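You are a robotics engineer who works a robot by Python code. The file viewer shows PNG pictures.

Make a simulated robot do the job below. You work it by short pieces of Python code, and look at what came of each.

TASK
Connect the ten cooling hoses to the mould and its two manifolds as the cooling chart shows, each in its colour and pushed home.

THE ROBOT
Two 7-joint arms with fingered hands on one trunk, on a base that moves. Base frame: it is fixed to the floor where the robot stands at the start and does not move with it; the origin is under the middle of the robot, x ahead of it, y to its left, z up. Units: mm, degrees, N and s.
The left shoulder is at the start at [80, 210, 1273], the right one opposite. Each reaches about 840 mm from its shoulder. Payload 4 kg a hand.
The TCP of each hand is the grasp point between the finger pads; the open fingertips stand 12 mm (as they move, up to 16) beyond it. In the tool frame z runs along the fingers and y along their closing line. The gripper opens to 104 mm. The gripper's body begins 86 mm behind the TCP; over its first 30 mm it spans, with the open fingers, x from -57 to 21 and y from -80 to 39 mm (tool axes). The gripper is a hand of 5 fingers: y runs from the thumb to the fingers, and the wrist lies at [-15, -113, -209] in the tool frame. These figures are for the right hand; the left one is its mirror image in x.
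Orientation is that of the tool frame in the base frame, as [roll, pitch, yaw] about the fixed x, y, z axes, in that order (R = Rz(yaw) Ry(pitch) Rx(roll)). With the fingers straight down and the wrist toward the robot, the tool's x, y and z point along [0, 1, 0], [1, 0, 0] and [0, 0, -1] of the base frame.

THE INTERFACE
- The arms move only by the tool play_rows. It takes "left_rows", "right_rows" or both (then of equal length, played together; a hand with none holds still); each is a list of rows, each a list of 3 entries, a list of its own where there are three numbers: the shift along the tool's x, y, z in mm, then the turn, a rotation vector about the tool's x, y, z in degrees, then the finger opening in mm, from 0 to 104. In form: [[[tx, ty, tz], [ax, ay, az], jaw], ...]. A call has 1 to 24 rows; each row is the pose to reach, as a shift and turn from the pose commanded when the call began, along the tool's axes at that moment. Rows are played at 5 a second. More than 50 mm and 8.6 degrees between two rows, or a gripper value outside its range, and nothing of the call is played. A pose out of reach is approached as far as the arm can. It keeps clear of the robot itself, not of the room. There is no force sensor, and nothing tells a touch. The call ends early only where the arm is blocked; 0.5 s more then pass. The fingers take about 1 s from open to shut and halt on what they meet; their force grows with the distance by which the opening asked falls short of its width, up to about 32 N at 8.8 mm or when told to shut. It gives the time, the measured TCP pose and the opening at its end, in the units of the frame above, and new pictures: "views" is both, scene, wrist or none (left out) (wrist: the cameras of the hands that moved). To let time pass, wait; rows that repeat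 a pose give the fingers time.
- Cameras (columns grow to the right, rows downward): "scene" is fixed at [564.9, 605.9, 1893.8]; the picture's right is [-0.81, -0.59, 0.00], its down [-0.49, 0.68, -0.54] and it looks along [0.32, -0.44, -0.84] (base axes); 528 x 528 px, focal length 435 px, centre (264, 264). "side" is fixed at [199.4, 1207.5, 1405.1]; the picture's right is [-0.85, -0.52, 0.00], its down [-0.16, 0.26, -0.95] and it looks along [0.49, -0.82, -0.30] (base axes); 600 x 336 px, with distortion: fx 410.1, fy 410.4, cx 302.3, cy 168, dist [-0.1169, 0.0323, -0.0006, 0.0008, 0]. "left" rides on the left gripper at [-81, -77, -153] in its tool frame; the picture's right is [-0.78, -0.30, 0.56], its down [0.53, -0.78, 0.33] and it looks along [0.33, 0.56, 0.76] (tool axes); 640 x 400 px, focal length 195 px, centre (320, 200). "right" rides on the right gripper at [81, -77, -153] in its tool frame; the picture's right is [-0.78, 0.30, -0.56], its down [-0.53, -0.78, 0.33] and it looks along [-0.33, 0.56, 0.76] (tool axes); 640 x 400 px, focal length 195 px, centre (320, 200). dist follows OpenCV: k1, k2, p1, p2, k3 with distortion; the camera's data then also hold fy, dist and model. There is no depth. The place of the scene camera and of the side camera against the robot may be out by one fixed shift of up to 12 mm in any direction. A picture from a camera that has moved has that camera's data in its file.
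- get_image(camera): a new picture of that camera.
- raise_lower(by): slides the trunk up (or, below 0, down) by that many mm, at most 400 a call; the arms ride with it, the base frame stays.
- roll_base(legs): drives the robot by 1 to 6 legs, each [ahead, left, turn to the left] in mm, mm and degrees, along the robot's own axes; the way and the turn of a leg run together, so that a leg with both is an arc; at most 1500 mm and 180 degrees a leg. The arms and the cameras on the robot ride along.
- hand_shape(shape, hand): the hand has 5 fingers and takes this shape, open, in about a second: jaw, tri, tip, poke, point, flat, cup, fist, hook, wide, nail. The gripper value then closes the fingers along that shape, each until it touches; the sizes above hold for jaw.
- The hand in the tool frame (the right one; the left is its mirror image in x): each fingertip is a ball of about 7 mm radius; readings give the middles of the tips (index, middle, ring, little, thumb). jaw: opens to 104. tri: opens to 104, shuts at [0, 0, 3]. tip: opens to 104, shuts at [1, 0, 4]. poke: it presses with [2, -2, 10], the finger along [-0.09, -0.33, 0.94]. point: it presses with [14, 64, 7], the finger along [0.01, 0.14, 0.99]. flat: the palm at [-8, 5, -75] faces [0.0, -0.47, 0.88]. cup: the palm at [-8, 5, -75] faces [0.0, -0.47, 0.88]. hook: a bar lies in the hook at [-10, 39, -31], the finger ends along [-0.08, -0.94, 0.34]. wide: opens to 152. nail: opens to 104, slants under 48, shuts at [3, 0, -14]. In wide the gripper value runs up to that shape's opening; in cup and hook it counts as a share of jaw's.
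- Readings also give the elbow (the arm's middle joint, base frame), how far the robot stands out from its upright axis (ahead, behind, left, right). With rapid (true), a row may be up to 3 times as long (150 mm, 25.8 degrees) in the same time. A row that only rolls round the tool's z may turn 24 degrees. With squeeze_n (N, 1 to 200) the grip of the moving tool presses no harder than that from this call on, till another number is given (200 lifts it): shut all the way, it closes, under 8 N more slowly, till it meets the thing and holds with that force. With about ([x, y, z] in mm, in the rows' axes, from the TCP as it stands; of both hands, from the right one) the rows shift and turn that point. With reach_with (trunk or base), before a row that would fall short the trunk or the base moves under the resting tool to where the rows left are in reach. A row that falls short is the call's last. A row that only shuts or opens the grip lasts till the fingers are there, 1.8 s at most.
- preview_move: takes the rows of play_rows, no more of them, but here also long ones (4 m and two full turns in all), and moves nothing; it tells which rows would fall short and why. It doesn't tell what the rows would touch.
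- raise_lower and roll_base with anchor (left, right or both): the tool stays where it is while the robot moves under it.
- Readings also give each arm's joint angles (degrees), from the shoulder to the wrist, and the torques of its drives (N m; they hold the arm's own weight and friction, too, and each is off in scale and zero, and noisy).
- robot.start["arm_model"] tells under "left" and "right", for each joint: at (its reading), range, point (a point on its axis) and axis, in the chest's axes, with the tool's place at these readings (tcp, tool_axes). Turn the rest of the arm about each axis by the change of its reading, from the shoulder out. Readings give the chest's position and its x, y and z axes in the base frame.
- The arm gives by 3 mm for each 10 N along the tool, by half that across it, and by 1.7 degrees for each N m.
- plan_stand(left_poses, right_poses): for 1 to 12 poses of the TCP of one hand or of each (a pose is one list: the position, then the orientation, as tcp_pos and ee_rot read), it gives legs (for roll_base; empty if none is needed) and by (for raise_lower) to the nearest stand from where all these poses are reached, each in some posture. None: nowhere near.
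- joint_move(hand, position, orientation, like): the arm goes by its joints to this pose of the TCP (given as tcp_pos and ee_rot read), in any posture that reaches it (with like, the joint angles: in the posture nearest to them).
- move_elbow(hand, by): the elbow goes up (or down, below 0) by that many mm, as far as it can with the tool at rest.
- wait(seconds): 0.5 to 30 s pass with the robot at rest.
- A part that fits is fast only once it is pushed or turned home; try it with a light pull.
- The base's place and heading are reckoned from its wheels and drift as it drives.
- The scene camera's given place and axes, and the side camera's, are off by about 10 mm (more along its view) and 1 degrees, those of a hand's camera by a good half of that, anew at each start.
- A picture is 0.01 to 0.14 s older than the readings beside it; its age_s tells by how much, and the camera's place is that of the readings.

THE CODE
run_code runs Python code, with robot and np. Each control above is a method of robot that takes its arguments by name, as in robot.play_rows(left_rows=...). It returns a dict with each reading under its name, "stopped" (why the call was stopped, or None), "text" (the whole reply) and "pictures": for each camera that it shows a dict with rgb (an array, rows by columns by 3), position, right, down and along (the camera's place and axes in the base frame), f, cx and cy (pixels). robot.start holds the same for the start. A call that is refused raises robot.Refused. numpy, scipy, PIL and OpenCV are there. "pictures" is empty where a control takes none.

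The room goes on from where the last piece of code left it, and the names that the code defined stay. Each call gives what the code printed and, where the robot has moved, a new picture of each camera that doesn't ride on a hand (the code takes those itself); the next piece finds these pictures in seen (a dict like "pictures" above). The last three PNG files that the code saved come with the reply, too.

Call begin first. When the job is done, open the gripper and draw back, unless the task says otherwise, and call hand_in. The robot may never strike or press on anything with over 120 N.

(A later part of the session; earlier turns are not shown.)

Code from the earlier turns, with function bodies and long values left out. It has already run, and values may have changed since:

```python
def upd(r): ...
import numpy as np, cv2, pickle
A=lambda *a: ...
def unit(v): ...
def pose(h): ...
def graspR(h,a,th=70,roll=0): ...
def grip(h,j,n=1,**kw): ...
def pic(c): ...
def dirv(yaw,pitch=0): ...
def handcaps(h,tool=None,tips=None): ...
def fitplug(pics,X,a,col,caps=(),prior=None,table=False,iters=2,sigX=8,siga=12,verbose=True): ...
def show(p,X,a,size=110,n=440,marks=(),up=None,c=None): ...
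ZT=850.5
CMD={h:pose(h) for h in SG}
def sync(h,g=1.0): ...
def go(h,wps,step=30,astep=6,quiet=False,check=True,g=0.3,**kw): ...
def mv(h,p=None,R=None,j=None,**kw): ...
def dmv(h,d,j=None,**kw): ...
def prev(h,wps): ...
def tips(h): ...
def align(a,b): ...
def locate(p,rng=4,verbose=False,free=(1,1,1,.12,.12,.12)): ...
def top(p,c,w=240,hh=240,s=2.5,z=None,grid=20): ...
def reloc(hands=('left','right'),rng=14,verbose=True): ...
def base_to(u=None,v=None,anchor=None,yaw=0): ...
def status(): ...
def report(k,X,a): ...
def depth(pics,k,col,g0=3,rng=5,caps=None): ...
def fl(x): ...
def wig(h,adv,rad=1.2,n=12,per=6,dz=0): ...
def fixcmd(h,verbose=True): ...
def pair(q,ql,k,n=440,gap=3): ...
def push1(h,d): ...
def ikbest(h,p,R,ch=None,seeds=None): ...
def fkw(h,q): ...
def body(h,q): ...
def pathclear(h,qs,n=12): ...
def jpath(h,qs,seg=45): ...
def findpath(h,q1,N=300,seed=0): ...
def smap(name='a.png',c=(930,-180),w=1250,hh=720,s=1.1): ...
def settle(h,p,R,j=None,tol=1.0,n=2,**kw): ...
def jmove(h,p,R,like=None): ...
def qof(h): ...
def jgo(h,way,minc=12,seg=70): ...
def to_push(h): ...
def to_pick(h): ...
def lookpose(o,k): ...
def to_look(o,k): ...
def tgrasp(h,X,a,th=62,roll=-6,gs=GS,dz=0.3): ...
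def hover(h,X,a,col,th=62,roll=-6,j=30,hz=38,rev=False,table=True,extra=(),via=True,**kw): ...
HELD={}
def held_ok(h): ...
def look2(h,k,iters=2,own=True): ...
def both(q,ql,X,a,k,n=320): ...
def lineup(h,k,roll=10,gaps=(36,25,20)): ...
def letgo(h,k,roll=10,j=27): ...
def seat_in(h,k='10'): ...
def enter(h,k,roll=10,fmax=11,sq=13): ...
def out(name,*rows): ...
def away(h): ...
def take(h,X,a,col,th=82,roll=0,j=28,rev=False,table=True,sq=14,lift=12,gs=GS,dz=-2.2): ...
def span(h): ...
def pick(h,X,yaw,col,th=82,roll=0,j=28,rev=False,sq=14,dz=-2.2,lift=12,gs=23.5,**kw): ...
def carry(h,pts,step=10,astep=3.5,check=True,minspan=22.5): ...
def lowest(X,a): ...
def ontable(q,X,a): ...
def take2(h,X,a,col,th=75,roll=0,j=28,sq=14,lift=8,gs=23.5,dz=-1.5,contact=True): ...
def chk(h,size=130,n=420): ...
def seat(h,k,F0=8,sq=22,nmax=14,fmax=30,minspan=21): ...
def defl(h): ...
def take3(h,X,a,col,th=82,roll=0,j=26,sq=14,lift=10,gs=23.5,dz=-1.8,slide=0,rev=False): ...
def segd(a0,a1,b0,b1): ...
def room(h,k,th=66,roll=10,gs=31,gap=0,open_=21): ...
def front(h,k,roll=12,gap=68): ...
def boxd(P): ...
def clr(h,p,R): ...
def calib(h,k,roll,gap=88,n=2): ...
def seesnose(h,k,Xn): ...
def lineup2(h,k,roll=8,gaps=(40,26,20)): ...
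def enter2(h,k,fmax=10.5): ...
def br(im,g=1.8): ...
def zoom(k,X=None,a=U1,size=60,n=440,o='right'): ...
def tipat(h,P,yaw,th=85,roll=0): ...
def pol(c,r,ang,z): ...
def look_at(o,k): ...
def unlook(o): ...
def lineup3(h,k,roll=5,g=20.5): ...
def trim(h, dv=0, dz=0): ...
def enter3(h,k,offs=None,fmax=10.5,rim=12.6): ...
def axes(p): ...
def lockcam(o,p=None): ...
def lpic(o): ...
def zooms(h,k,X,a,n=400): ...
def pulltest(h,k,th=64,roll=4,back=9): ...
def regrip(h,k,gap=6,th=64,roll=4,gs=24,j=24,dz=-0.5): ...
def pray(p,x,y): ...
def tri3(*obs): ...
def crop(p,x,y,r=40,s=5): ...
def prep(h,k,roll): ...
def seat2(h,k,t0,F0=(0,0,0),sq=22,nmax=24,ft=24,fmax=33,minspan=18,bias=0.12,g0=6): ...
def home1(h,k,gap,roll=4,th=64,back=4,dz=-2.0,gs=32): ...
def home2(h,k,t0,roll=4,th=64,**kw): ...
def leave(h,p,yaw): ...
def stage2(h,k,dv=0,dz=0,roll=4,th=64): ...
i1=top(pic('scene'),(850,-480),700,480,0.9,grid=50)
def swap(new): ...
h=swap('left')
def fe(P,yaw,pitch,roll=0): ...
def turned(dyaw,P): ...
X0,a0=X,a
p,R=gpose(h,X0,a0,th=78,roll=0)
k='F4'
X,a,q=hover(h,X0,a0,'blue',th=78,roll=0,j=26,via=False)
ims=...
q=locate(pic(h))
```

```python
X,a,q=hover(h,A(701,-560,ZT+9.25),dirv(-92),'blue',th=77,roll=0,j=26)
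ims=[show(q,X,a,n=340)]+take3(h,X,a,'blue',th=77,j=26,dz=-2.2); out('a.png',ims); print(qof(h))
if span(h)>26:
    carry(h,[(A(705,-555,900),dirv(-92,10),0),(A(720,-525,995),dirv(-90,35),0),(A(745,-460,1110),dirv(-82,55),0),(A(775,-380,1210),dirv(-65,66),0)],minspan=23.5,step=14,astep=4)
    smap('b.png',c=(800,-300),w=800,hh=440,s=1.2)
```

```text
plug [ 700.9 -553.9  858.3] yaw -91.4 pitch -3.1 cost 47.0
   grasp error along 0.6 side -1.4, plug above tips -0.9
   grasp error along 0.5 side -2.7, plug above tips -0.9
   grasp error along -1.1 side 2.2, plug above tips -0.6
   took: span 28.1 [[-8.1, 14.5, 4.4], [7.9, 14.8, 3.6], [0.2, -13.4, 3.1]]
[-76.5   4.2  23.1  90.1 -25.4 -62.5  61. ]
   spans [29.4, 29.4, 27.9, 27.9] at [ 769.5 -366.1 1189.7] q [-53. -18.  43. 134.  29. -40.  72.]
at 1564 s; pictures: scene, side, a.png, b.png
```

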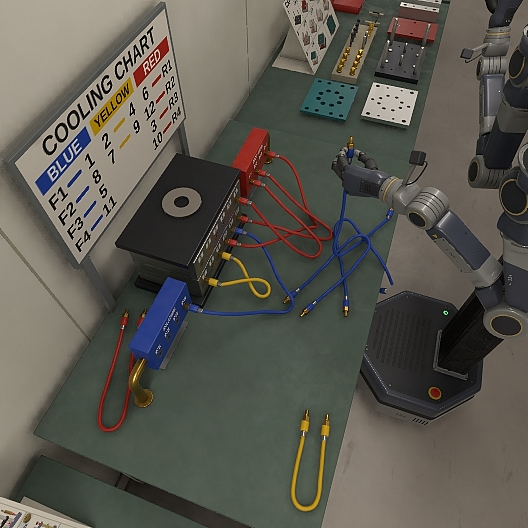

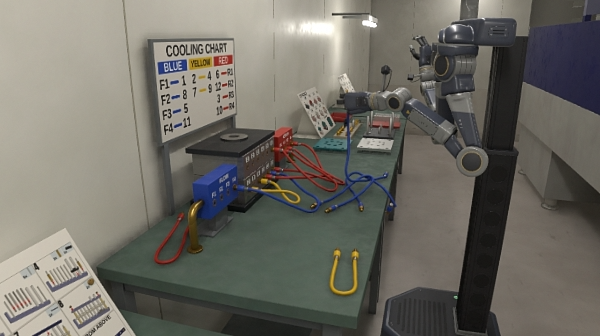

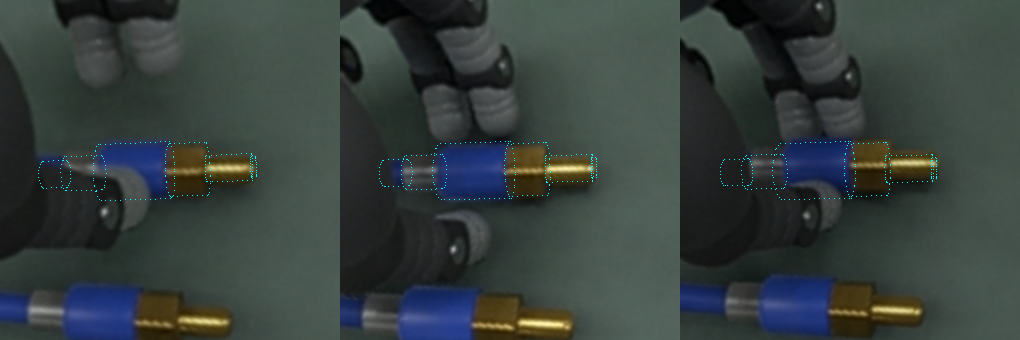

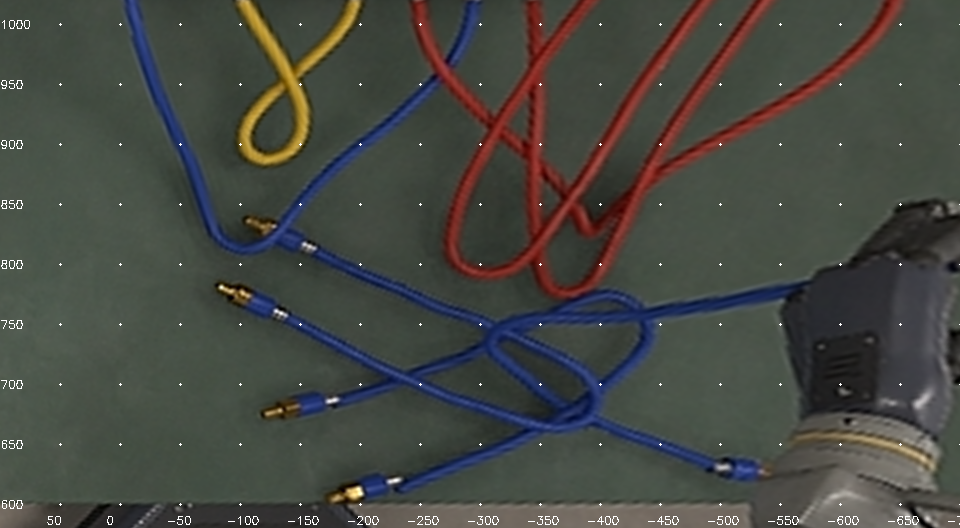

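```python
ps=pic('scene'); pd=pic('side'); q=pic(h)
out('a.png',[crop(ps,365,265,70,4),crop(pd,370,195,50,5)],q['rgb']); smap('b.png',c=(720,-300),w=700,hh=400,s=1.3)
print(tri3((ps,383,291),(pd,391,208)))
```

```text
(array([ 581.1, -246.5,  838.3]), [6.4, 6.4])
at 1570 s; pictures: a.png, b.png
```

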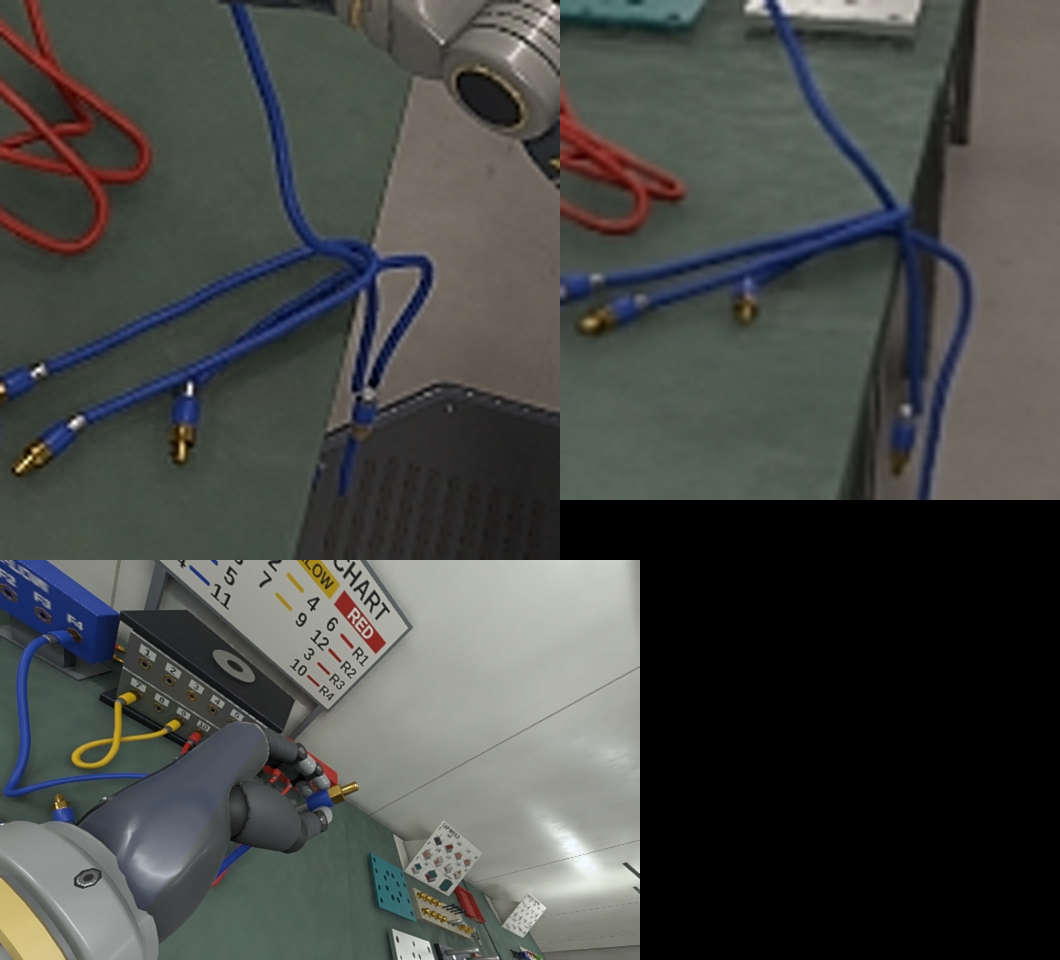

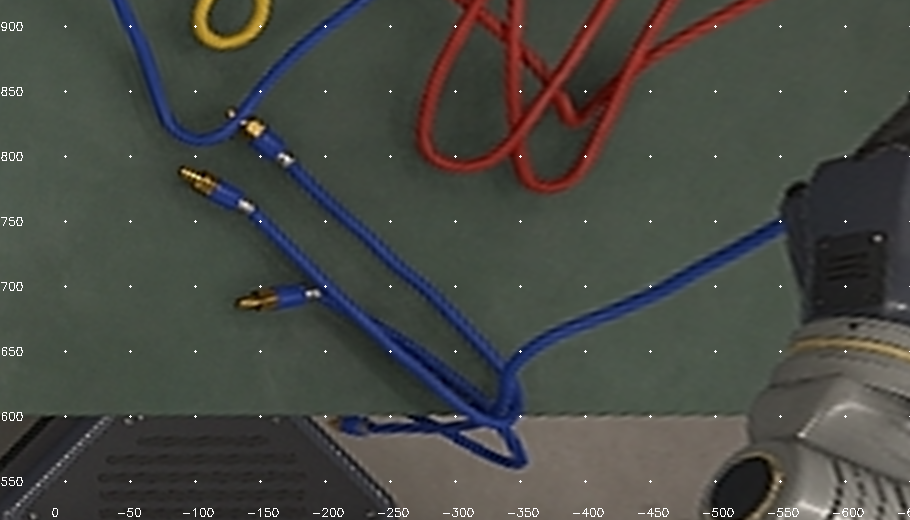

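```python
E=A(615,-340,865)
def arc(az,el,L=345): return fe(E+dirv(az,el)*L,az if el<50 else -60,el)
Xe,ae,_=fe(A(846,-596,863),-48,0)
carry(h,[arc(-35,48),arc(-46,26),arc(-48,8),(Xe+A(0,0,-1),ae,0)],minspan=21,step=24,astep=6)
grip(h,28)
go(h,[(CMD[h][0]+A(0,0,60),CMD[h][1],28),(A(760,-420,990),graspR(h,dirv(-70),85,0),26),(A(700,-190,935),graspR(h,dirv(-80),88,0),26)],step=45,astep=8,g=0,quiet=True,check=False)
q=locate(pic(h)); out('a.png',top(q,(700,-250),400,260,2.6)); smap('b.png',c=(740,-350),w=800,hh=440,s=1.2)
```

```text
spans [27.4, 28.0, 27.3, 27.3] at [ 864.3 -610.9  867.4] q [-54.  57.   9.  13. -50. -67. 116.]
at 1591 s; pictures: scene, side, a.png, b.png
```

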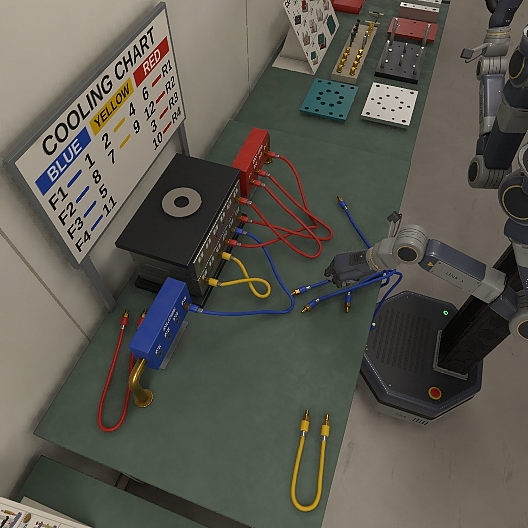

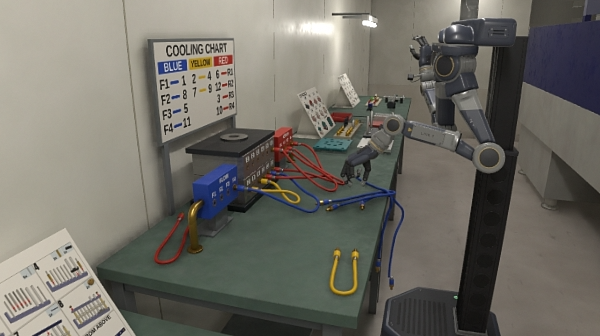

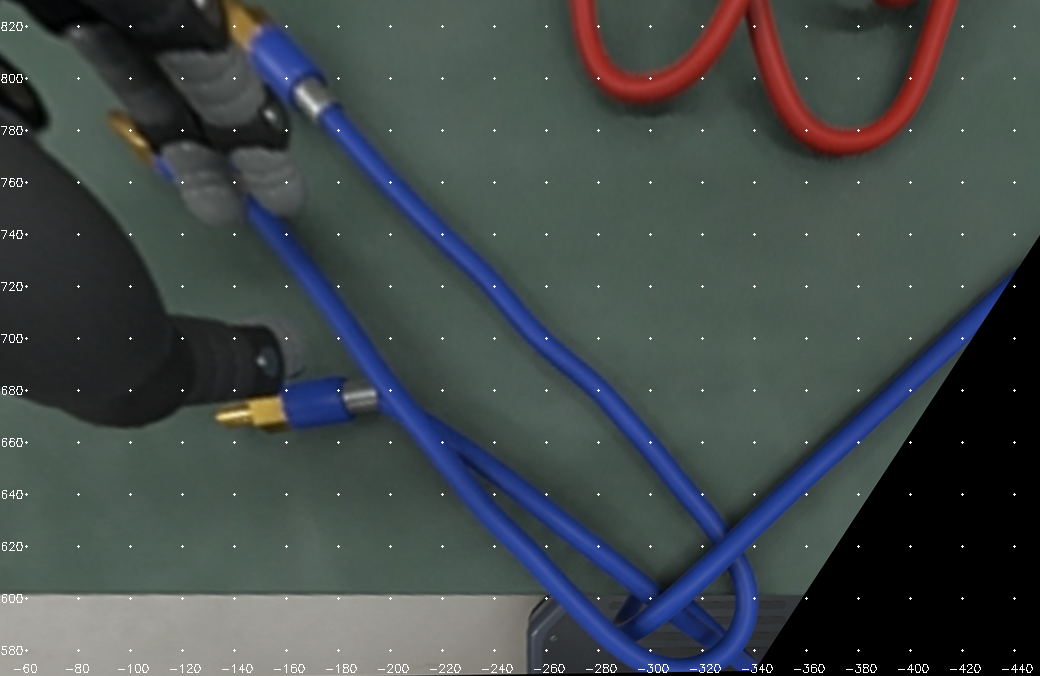

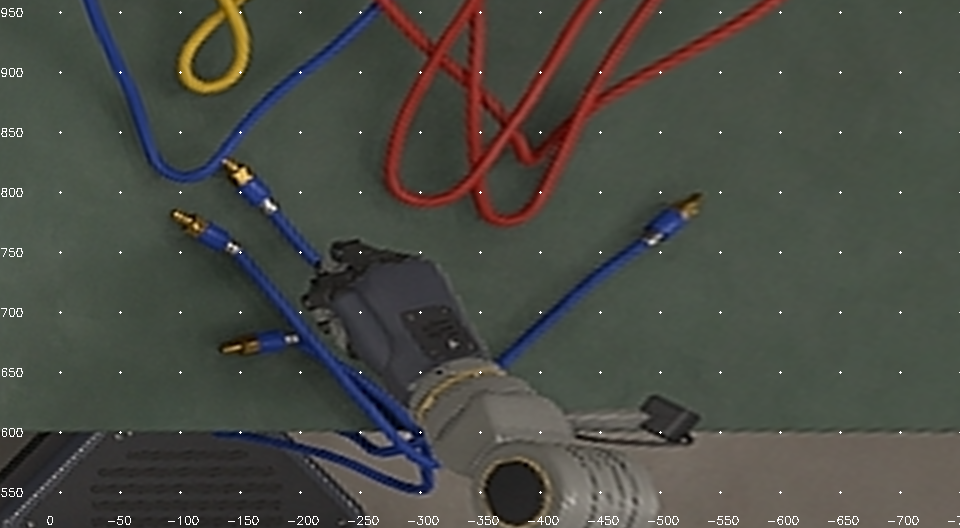

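```python
X,a=fitplug([q],A(671,-147,ZT+9.25),dirv(100),'blue',caps=handcaps(h,q['tool']),table=True); a=unit(a*A(1,1,0)); X[2]=ZT+9.25
ims=take3(h,X,a,'blue',th=88,j=23,dz=-2.4,rev=True,lift=0,sq=16,gs=21,slide=14)
out('a.png',ims); smap('b.png',c=(740,-350),w=800,hh=440,s=1.2); status()
```

```text
plug [ 672.  -150.3  858.9] yaw 98.2 pitch -1.7 cost 346.0
   grasp error along 3.4 side 1.0, plug above tips 1.9
   grasp error along 1.6 side -0.2, plug above tips 2.6
   took: span 27.7 [[-7.8, 12.7, 3.0], [9.0, 14.5, 3.4], [0.0, -14.1, 1.7]]
right [ 559.9 -942.7 1390.3] q [ 71.  -5.   3. 122.  -9.  40.  34.] elbow [ 402.7 -597.1 1034.9]
left [ 674.9 -170.7  861.8] q [-35. -34.  31. 111.   7. -46.  19.] elbow [ 259.7 -125.2 1089.3]
at 1602 s; pictures: scene, side, a.png, b.png
```

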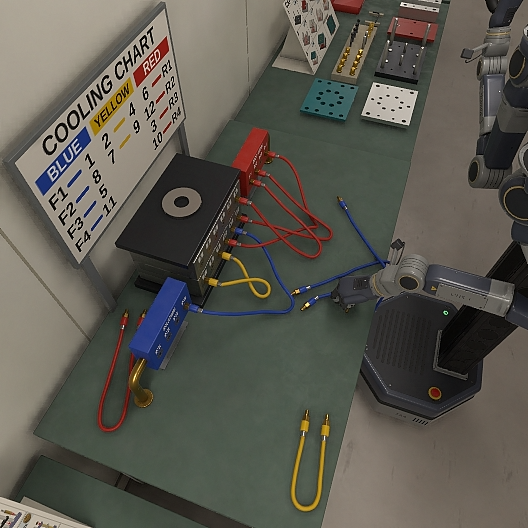

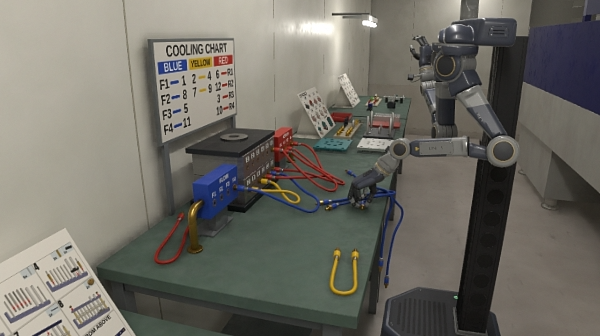

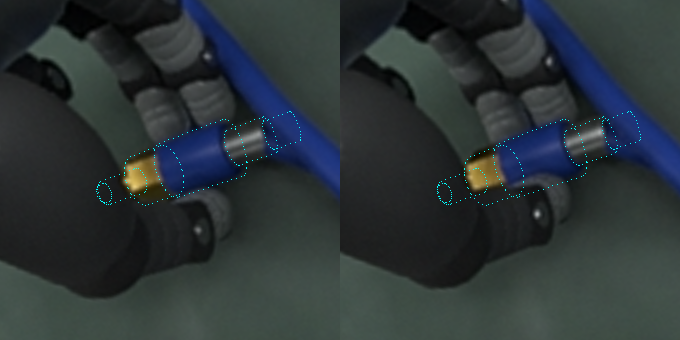

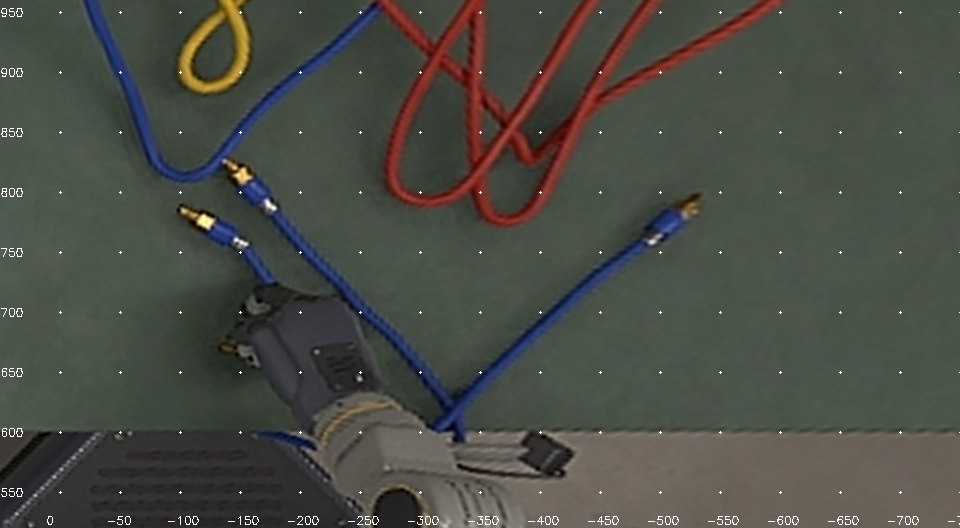

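```python
to_push('right'); to_pick('right'); status(); reloc(('right',))
o='right'
go(o,[(A(800,-560,1020),graspR(o,dirv(110),85,0),26)],quiet=True)
X,a,q=hover(o,A(786,-523,ZT+9.25),dirv(-52),'blue',th=88,roll=0,j=26,rev=True)
print(qof(o),span('left')); out('a.png',[show(q,X,a,size=130,n=400),q['rgb']])
```

```text
right [ 772.2 -681.1 1051.8] q [ 12. -10.   4. 130.   6. -69.  54.] elbow [ 343.9 -624.8 1040.9]
left [ 675.  -170.4  861.8] q [-35. -34.  31. 111.   7. -46.  19.] elbow [ 260.1 -128.5 1091. ]
reloc [5] [0.99, 0.48, -0.25]
reloc [5] [-0.05, -0.03, -0.01]
plug [ 787.6 -520.4  860. ] yaw -49.7 pitch 1.0 cost 46.1
[ -0.7   2.2  -8.6  99.2  19.6 -69.6 -29.1] 28.35
at 1615 s; pictures: scene, side, a.png
```

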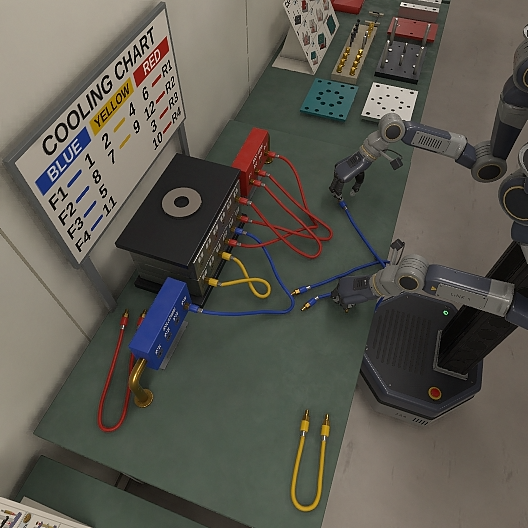

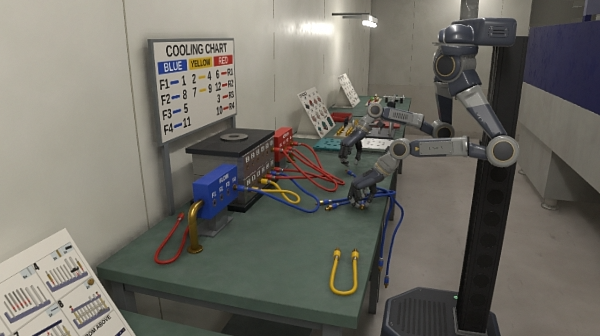

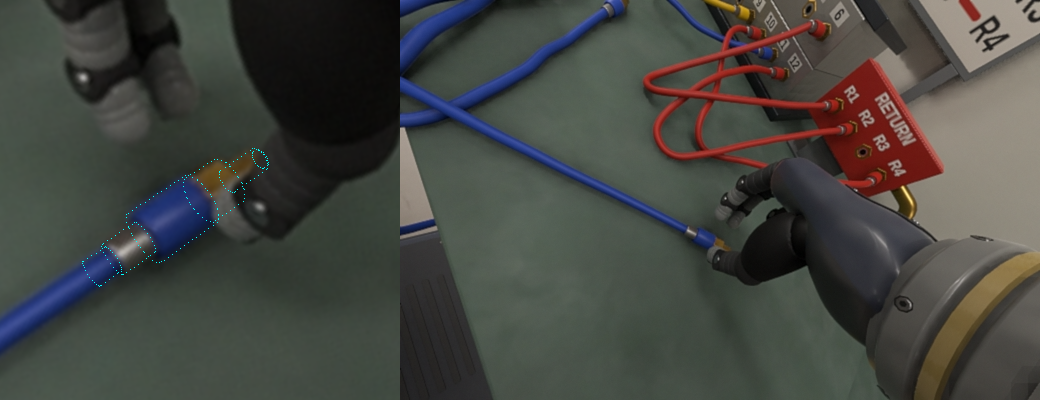

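```python
ims=take3(o,X,a,'blue',th=88,j=26,dz=-2.2,rev=True,lift=3,sq=18); out('a.png',ims)
def carryr(h,pts,step=10,astep=3.5,minspan=23):
    Xt,at,col=HELD[h]; wps=[]
    for X,a in pts: R=graspR(h,-a,88,0); wps.append((A(X)-R@Xt,R,None))
    t=prev(h,wps)
    if not t.startswith('every row'): print('PREVIEW',t[:500]); raise RuntimeError('not in reach')
    log=[]
    for w in wps:
        go(h,[w],step=step,astep=astep,check=False,g=0.1,quiet=True); log.append(float(round(span(h),1)))
        if log[-1]<minspan: print('spans',log,tips(h)); raise RuntimeError('grip slipping')
    print('   spans',log,'at',pose(h)[0],'q',qof(h).round(0))
if span(o)>25.5:
    carryr(o,[((835,-575,885),dirv(-50,4)),((875,-625,955),dirv(-52,14)),((895,-660,1070),dirv(-55,26))])
    ps=pic('scene'); pd=pic('side'); out('b.png',[crop(ps,365,265,70,4),crop(pd,380,225,70,4)])
```

```text
grasp error along -2.5 side -0.9, plug above tips 0.6
   grasp error along -0.0 side 1.8, plug above tips 0.8
   took: span 26.9 [[9.6, 12.0, 4.6], [-9.3, 11.5, 3.8], [-0.3, -15.1, 2.1]]
   spans [26.4, 26.4, 27.0] at [ 881.8 -641.2 1062. ] q [  6.  26.  -6. 104.   7. -87. -41.]
at 1629 s; pictures: scene, side, a.png, b.png
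```

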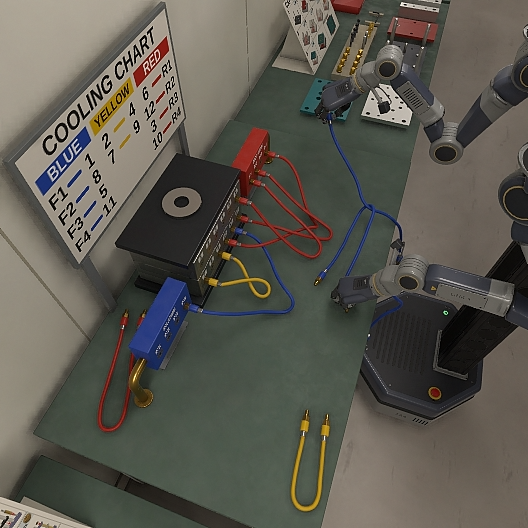

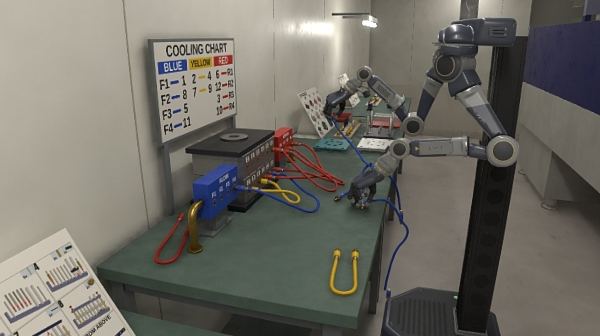

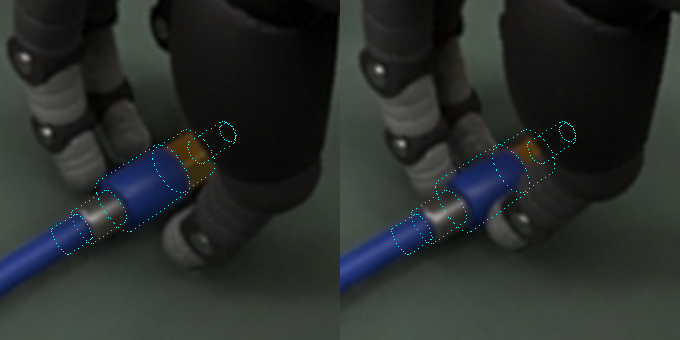

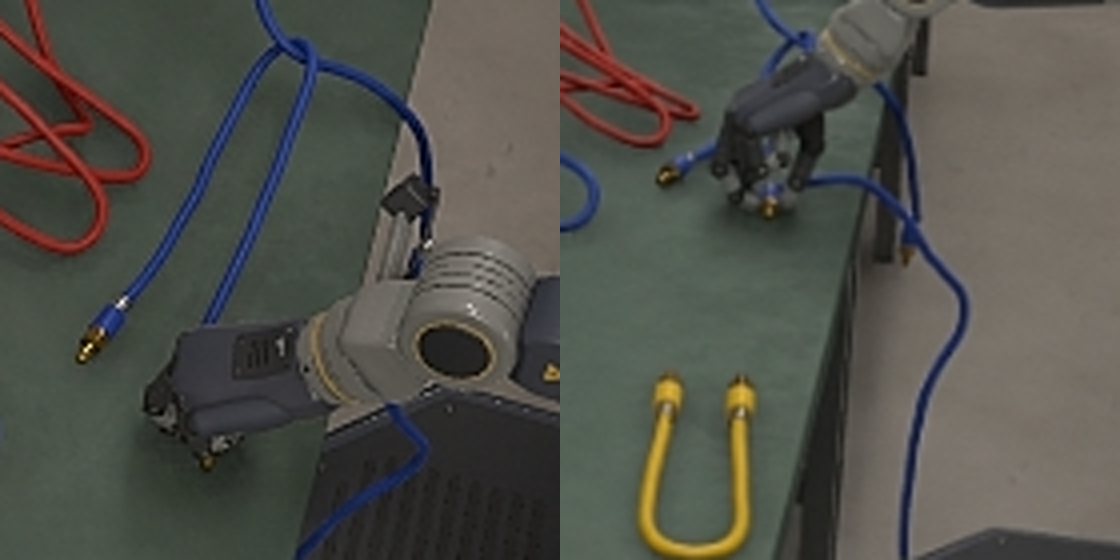

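```python
carryr(o,[((930,-690,1160),dirv(-55,32)),((960,-710,1250),dirv(-55,38))])
ps=pic('scene'); pd=pic('side'); out('b.png',[crop(ps,360,215,80,3.5),crop(pd,370,170,80,3.5)])
```

```text
spans [28.0, 27.0] at [ 949.2 -695.6 1238. ] q [  9.  56.  -5.  93.   5. -99. -48.]
at 1640 s; pictures: scene, side, b.png
```

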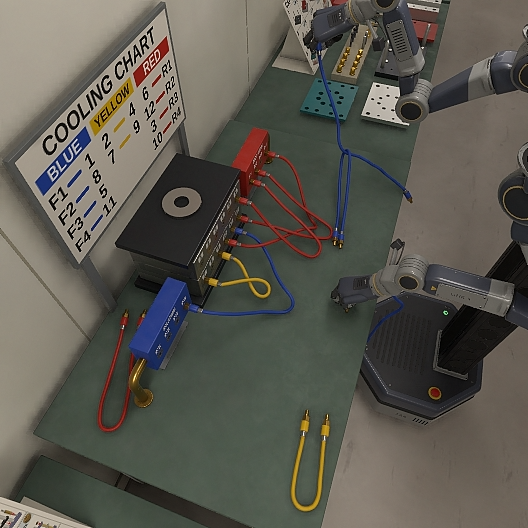

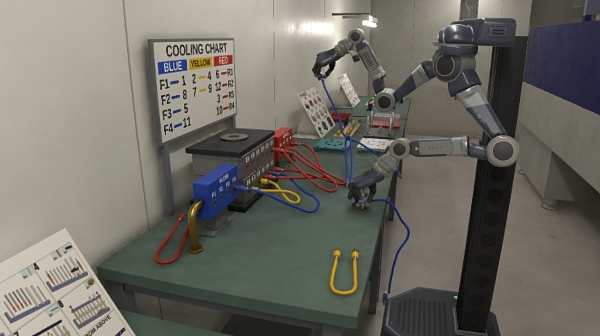

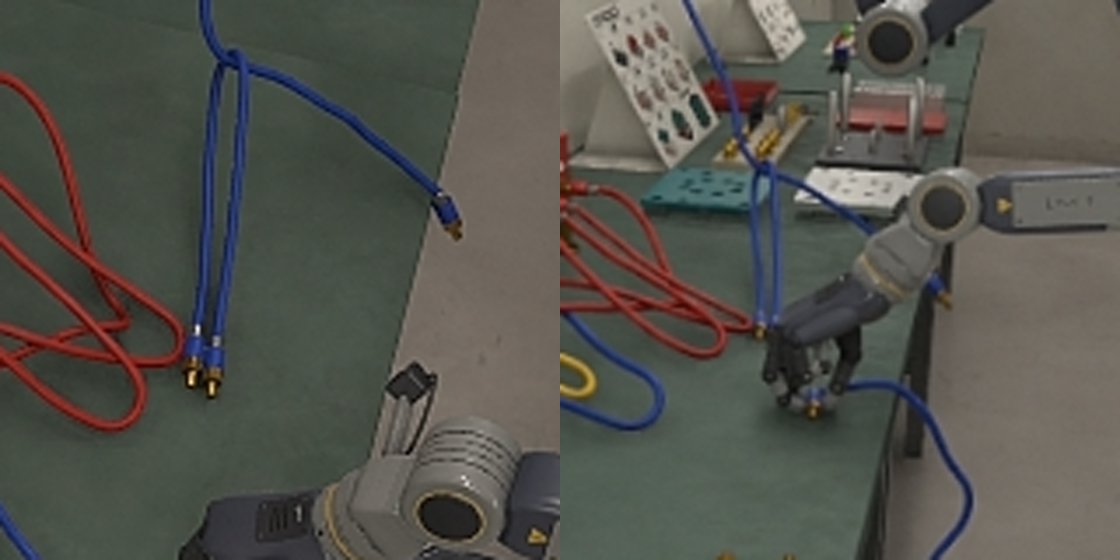

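```python
carryr(o,[((960,-705,1300),dirv(-55,46)),((950,-695,1360),dirv(-55,52))],step=8)
ps=pic('scene'); pd=pic('side'); out('b.png',[crop(ps,350,190,80,3.5),crop(pd,360,150,80,3.5)])
```

```text
spans [26.2, 25.8] at [ 940.2 -681.4 1342.7] q [   7.   68.  -12.   95.   -1. -104.  -50.]
at 1650 s; pictures: scene, side, b.png
```

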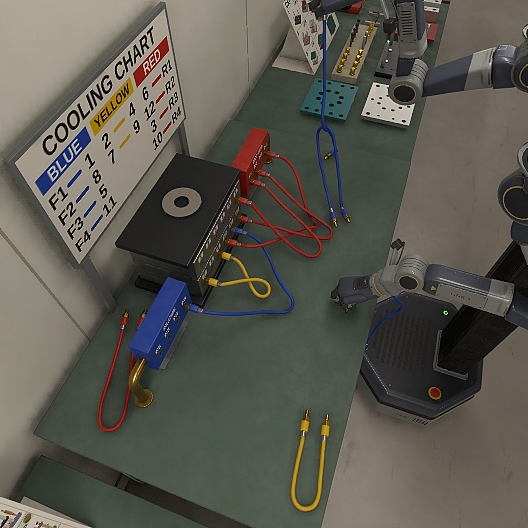

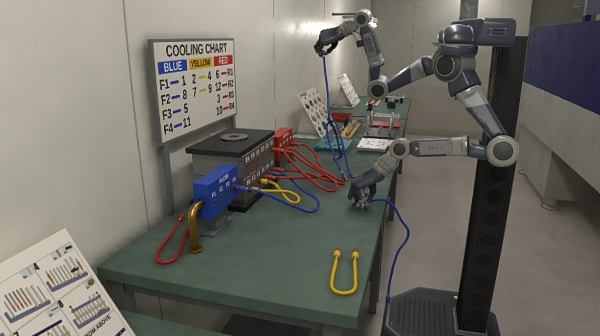

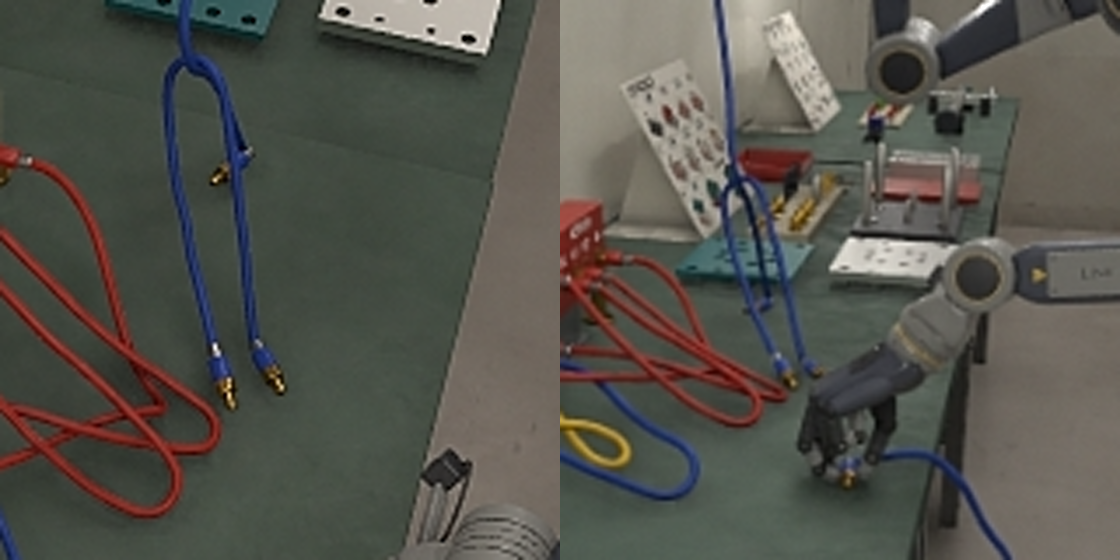

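```python
carryr(o,[((915,-655,1375),dirv(-55,56)),((880,-615,1400),dirv(-55,58))],step=8)
ps=pic('scene'); pd=pic('side'); out('b.png',[crop(ps,350,170,80,3.5),crop(pd,350,140,80,3.5)])
```

```text
spans [26.5, 27.0] at [ 870.1 -601.6 1382.1] q [ -14.   71.   -8.  104.  -25. -115.  -58.]
at 1657 s; pictures: scene, side, b.png
```

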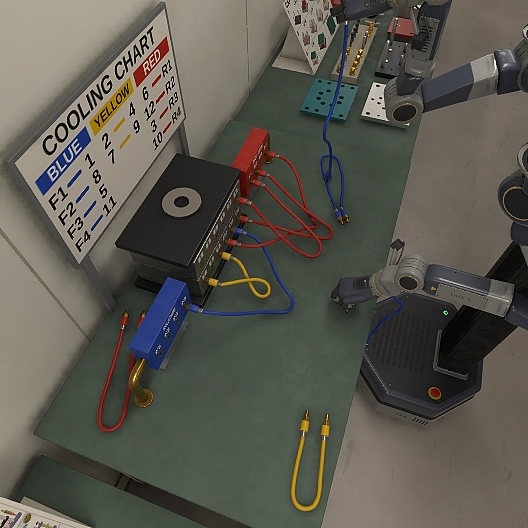

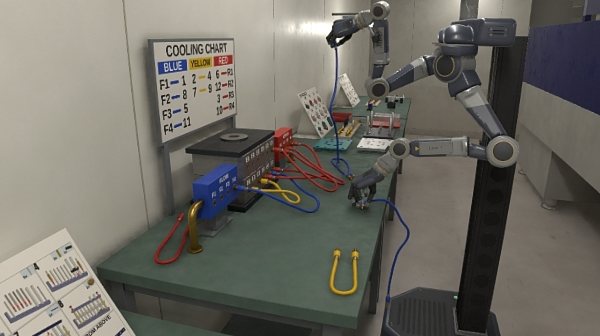

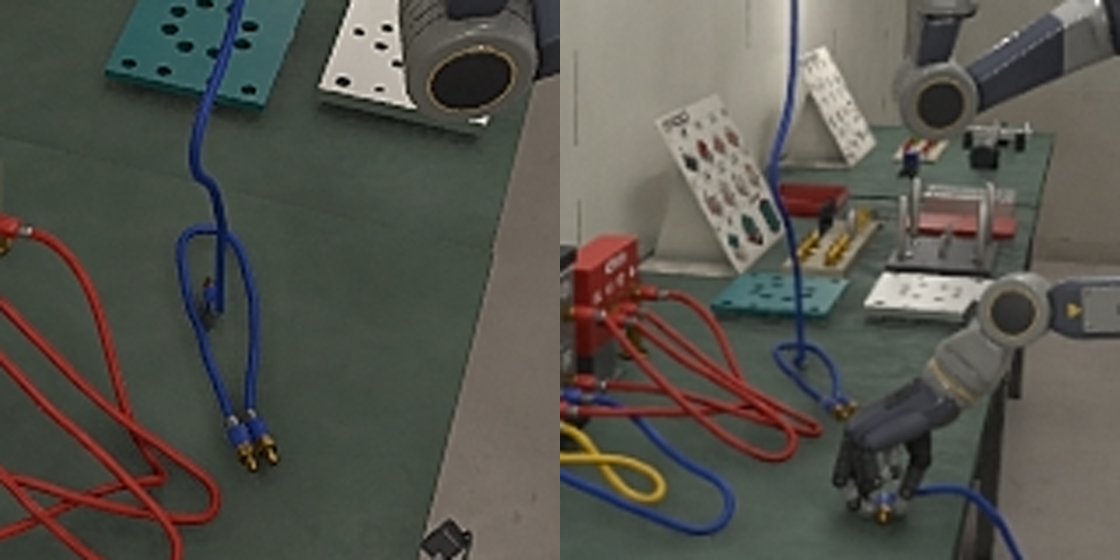

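```python
r=upd(robot.raise_lower(by=120,anchor='left')); sync('right'); print(r['stopped'],span('left'),span(o)); status()
carryr(o,[((930,-660,1520),dirv(-45,56)),((975,-700,1500),dirv(-35,54)),((975,-700,1455),dirv(-35,54))],step=10)
upd(robot.wait(seconds=1))
carryr(o,[((915,-690,1400),dirv(-30,54)),((850,-670,1310),dirv(-20,50)),((850,-650,1200),dirv(-10,44))],step=14)
smap('b.png',c=(800,-550),w=700,hh=520,s=1.2)
```

```text
None 26.950000000000003 26.1
right [ 872.3 -600.7 1503. ] q [ -14.   71.   -8.  104.  -25. -115.  -58.] elbow [ 685.  -571.8 1334.8]
left [ 677.5 -168.1  861.7] q [-35. -27.  28.  86.   2. -26.  22.] elbow [ 288.9 -137.9 1193.7]
   spans [26.6, 26.0, 26.0] at [ 958.3 -692.3 1436.2] q [ -0.  63.  13.  96.   7. -99. -81.]
   spans [26.8, 26.8, 26.5] at [ 831.4 -647.6 1183.3] q [  -1.   16.   25.  112.   40.  -95. -104.]
at 1673 s; pictures: scene, side, b.png
```

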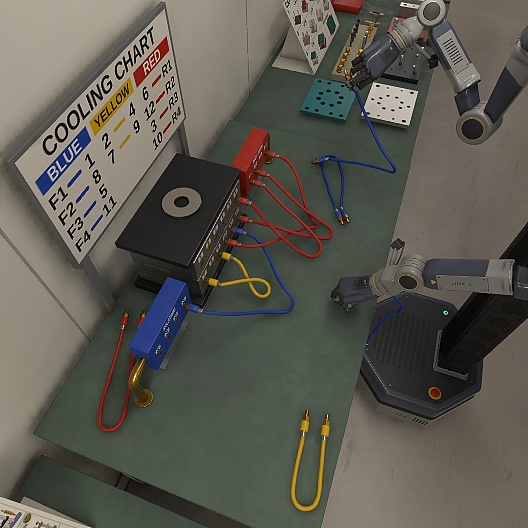

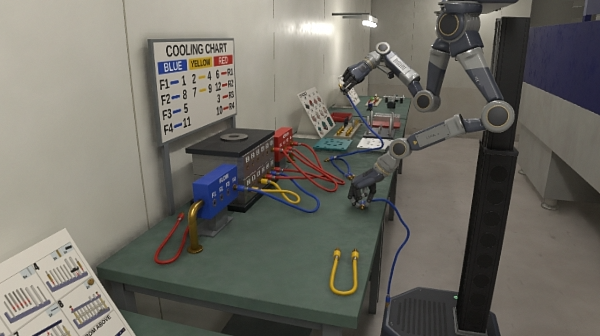

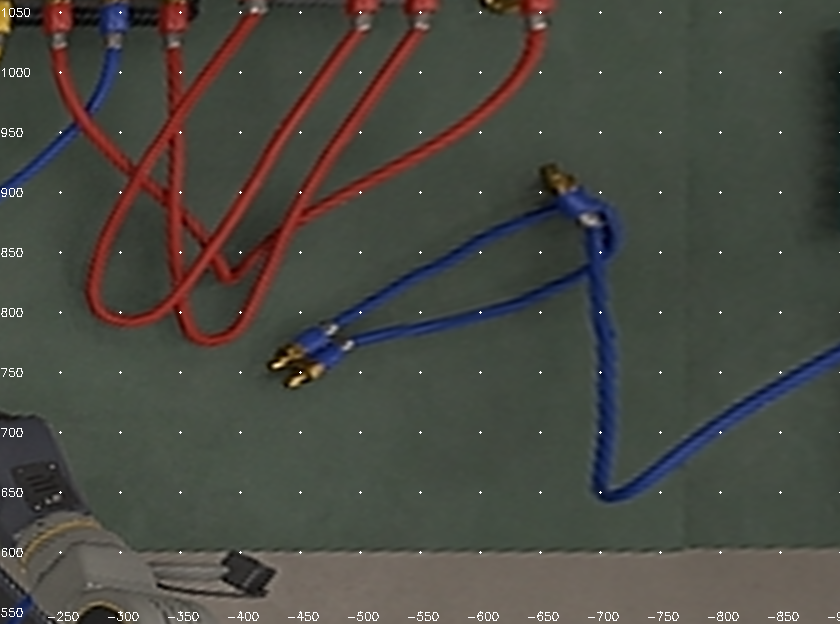

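```python
r=upd(robot.raise_lower(by=-120,anchor='both')); print(r['stopped'],span('left'),span(o))
carryr(o,[((895,-690,1100),dirv(-10,30)),((940,-725,980),dirv(-12,14)),((962,-742,900),dirv(-12,4)),((965,-745,863),dirv(-12,0))],step=14)
i1=top(pic('scene'),(800,-600),600,500,0.9,grid=50)
grip(o,16); grip(o,21); upd(robot.wait(seconds=0.6)); grip(o,28); dmv(o,[0,0,60],g=0,quiet=True)
mv(o,A(860,-700,1060),graspR(o,dirv(110),80,0),26,quiet=True)
out('b.png',[i1,top(pic('scene'),(800,-600),600,500,1.2,grid=50)])
```

```text
None 27.3 26.200000000000003
PREVIEW right hand would fall short: row 4 (row 4: joint 4 at its end (1 is at the shoulder); short by 25.0 mm and 3.0 degrees; the last pose is in reach with the trunk moved by -100.0 mm; with reach_with the robot looks for a place from which the rows are in reach)
right fingertips at the last pose, as now bent (base frame): [[1077.0, -497.0, 861.0], [1094.0, -495.0, 860.0], [1112.0, -512.0, 930.0], [1124.0, -513.0, 934.0], [1085.0, -523.0, 862.0]]
Traceback (most recent call last):
  File "code211", line 2, in <module>
    carryr(o,[((895,-690,1100),dirv(-10,30)),((940,-725,980),dirv(-12,14)),((962,-742,900),dirv(-12,4)),((965,-745,863),dirv(-12,0))],step=14)
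    ~~~~~~^^^^^^^^^^^^^^^^^^^^^^^^^^^^^^^^^^^^^^^^^^^^^^^^^^^^^^^^^^^^^^^^^^^^^^^^^^^^^^^^^^^^^^^^^^^^^^^^^^^^^^^^^^^^^^^^^^^^^^^^^^^^^^^^^^^^
  File "code206", line 6, in carryr
    if not t.startswith('every row'): print('PREVIEW',t[:500]); raise RuntimeError('not in reach')
                                                                ^^^^^^^^^^^^^^^^^^^^^^^^^^^^^^^^^^
RuntimeError: not in reach
at 1676 s; pictures: scene, side
```

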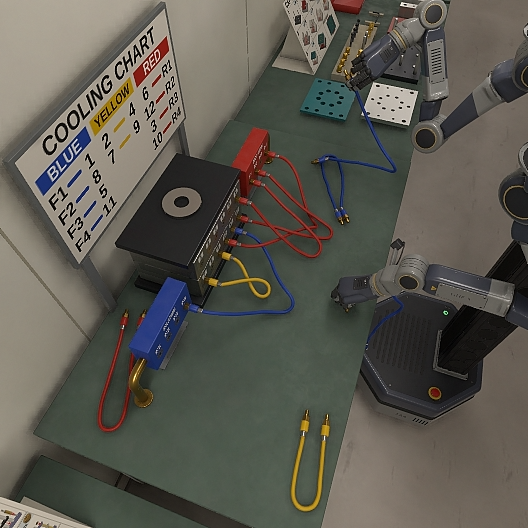

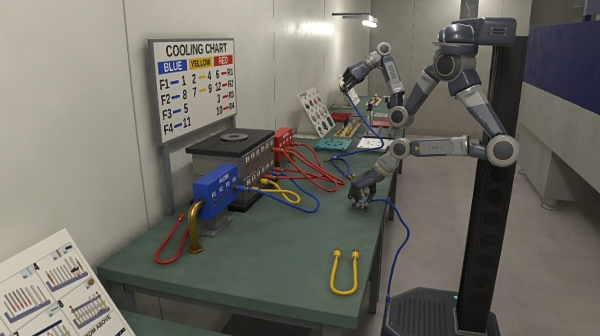

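```python
carryr(o,[((885,-690,1100),dirv(-15,30)),((915,-725,980),dirv(-22,14)),((928,-742,900),dirv(-25,4)),((930,-745,863),dirv(-25,0))],step=14)
i1=top(pic('scene'),(800,-600),600,500,0.9,grid=50)
grip(o,16); grip(o,21); upd(robot.wait(seconds=0.6)); grip(o,28); dmv(o,[-10,0,60],g=0,quiet=True)
mv(o,A(860,-700,1060),graspR(o,dirv(110),80,0),26,quiet=True)
out('b.png',[i1,top(pic('scene'),(800,-600),600,500,1.2,grid=50)])
```

```text
spans [26.4, 26.4, 25.9, 25.9] at [ 908.6 -737.6  865.8] q [ 21.  49.  14.  29.  27. -83. -98.]
at 1689 s; pictures: scene, side, b.png
```

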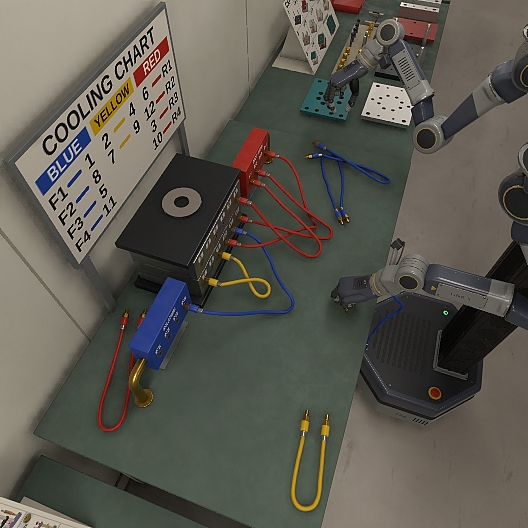

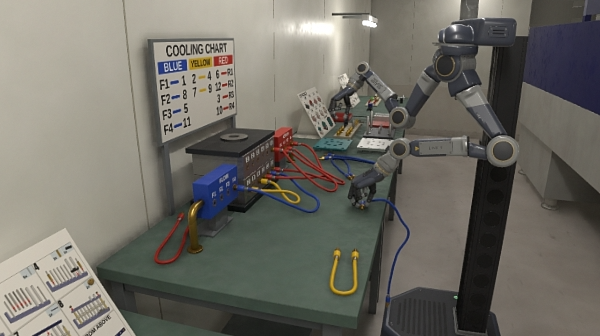

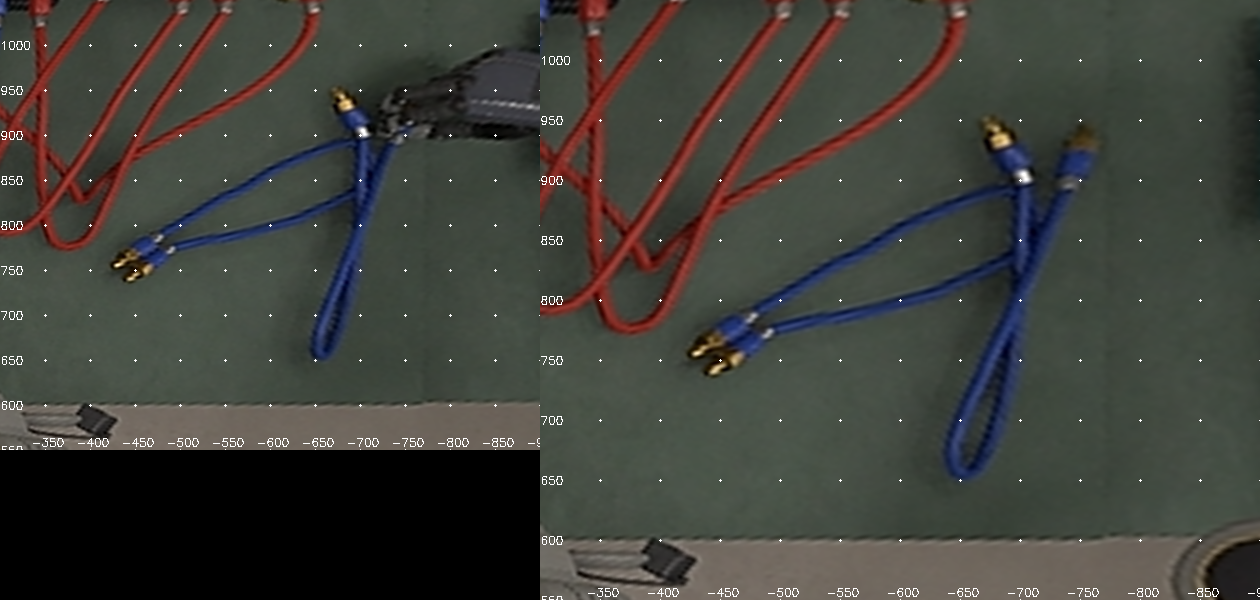

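```python
to_push('right'); away('right')
h='left'; dmv(h,[0,0,6],g=0,quiet=True,check=False); print(span(h))
carryr(h,[((690,-135,872),dirv(75,0)),((730,-105,875),dirv(50,0))],step=8)
base_to(332,-170,anchor=h); print(span(h),qof(h))
carryr(h,[((790,-40,880),dirv(42,0)),((860,40,885),dirv(38,2)),((930,110,895),dirv(34,4))],step=10)
smap('b.png',c=(800,0),w=800,hh=520,s=1.1)
```

```text
27.200000000000003
   spans [27.2, 27.2] at [ 717.4 -123.6  874.2] q [-80. -52.  66.  93.  79. -46. -47.]
base [ 337.7 -176.5    0.3] None
26.6 [-94.6 -19.1  60.1 102.3  21.3 -55.7  -4.3]
   spans [26.4, 26.7, 26.8] at [912.5  98.2 893.4] q [ -4.  46.  56.  53.   0. -86. -98.]
at 1721 s; pictures: scene, side, b.png
```

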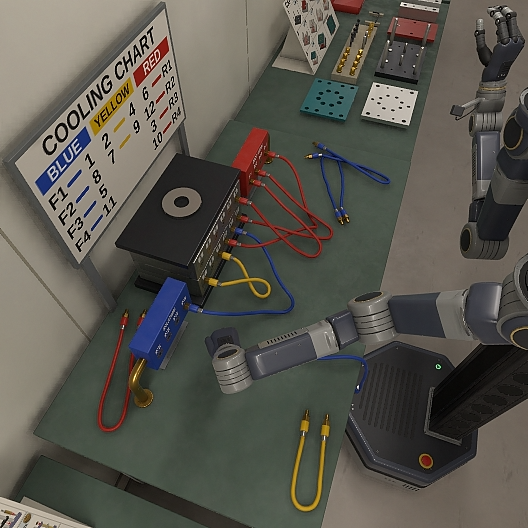

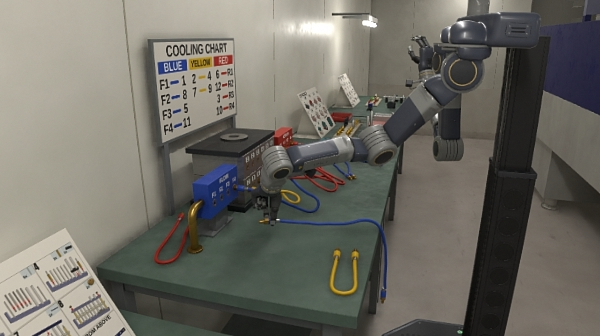

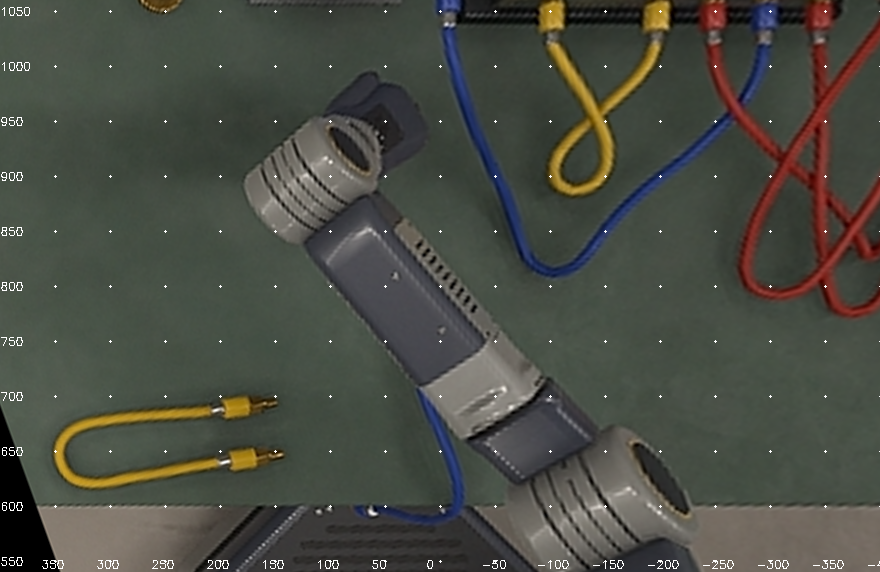

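```python
base_to(340,-100,anchor=h)
carryr(h,[((935,105,980),dirv(32,16)),((940,100,1100),dirv(35,32)),((945,95,1220),dirv(38,44)),((945,90,1320),dirv(42,50))],step=12)
i1=pic('side')['rgb']
r=upd(robot.raise_lower(by=60)); sync(h); sync('right'); print(span(h))
r=upd(robot.raise_lower(by=60)); sync(h); sync('right'); print(span(h)); status()
out('a.png',i1); smap('b.png',c=(800,0),w=800,hh=520,s=1.1)
```

```text
base [ 340.7 -101.3    0.1] None
   spans [26.8, 27.0, 26.8, 27.1] at [ 933.9   81.7 1302.3] q [-31.  66.  30. 100. -25. -97. -82.]
27.45
27.45
right [ 561.1 -612.8 1506.5] q [ 68.  -5.   7. 122.  -9.  40.  34.] elbow [ 404.2 -266.6 1157.1]
left [ 933.7   80.5 1421.8] q [-31.  66.  30. 101. -26. -97. -82.] elbow [ 639.8  -36.6 1313.6]
at 1740 s; pictures: scene, side, a.png, b.png
```

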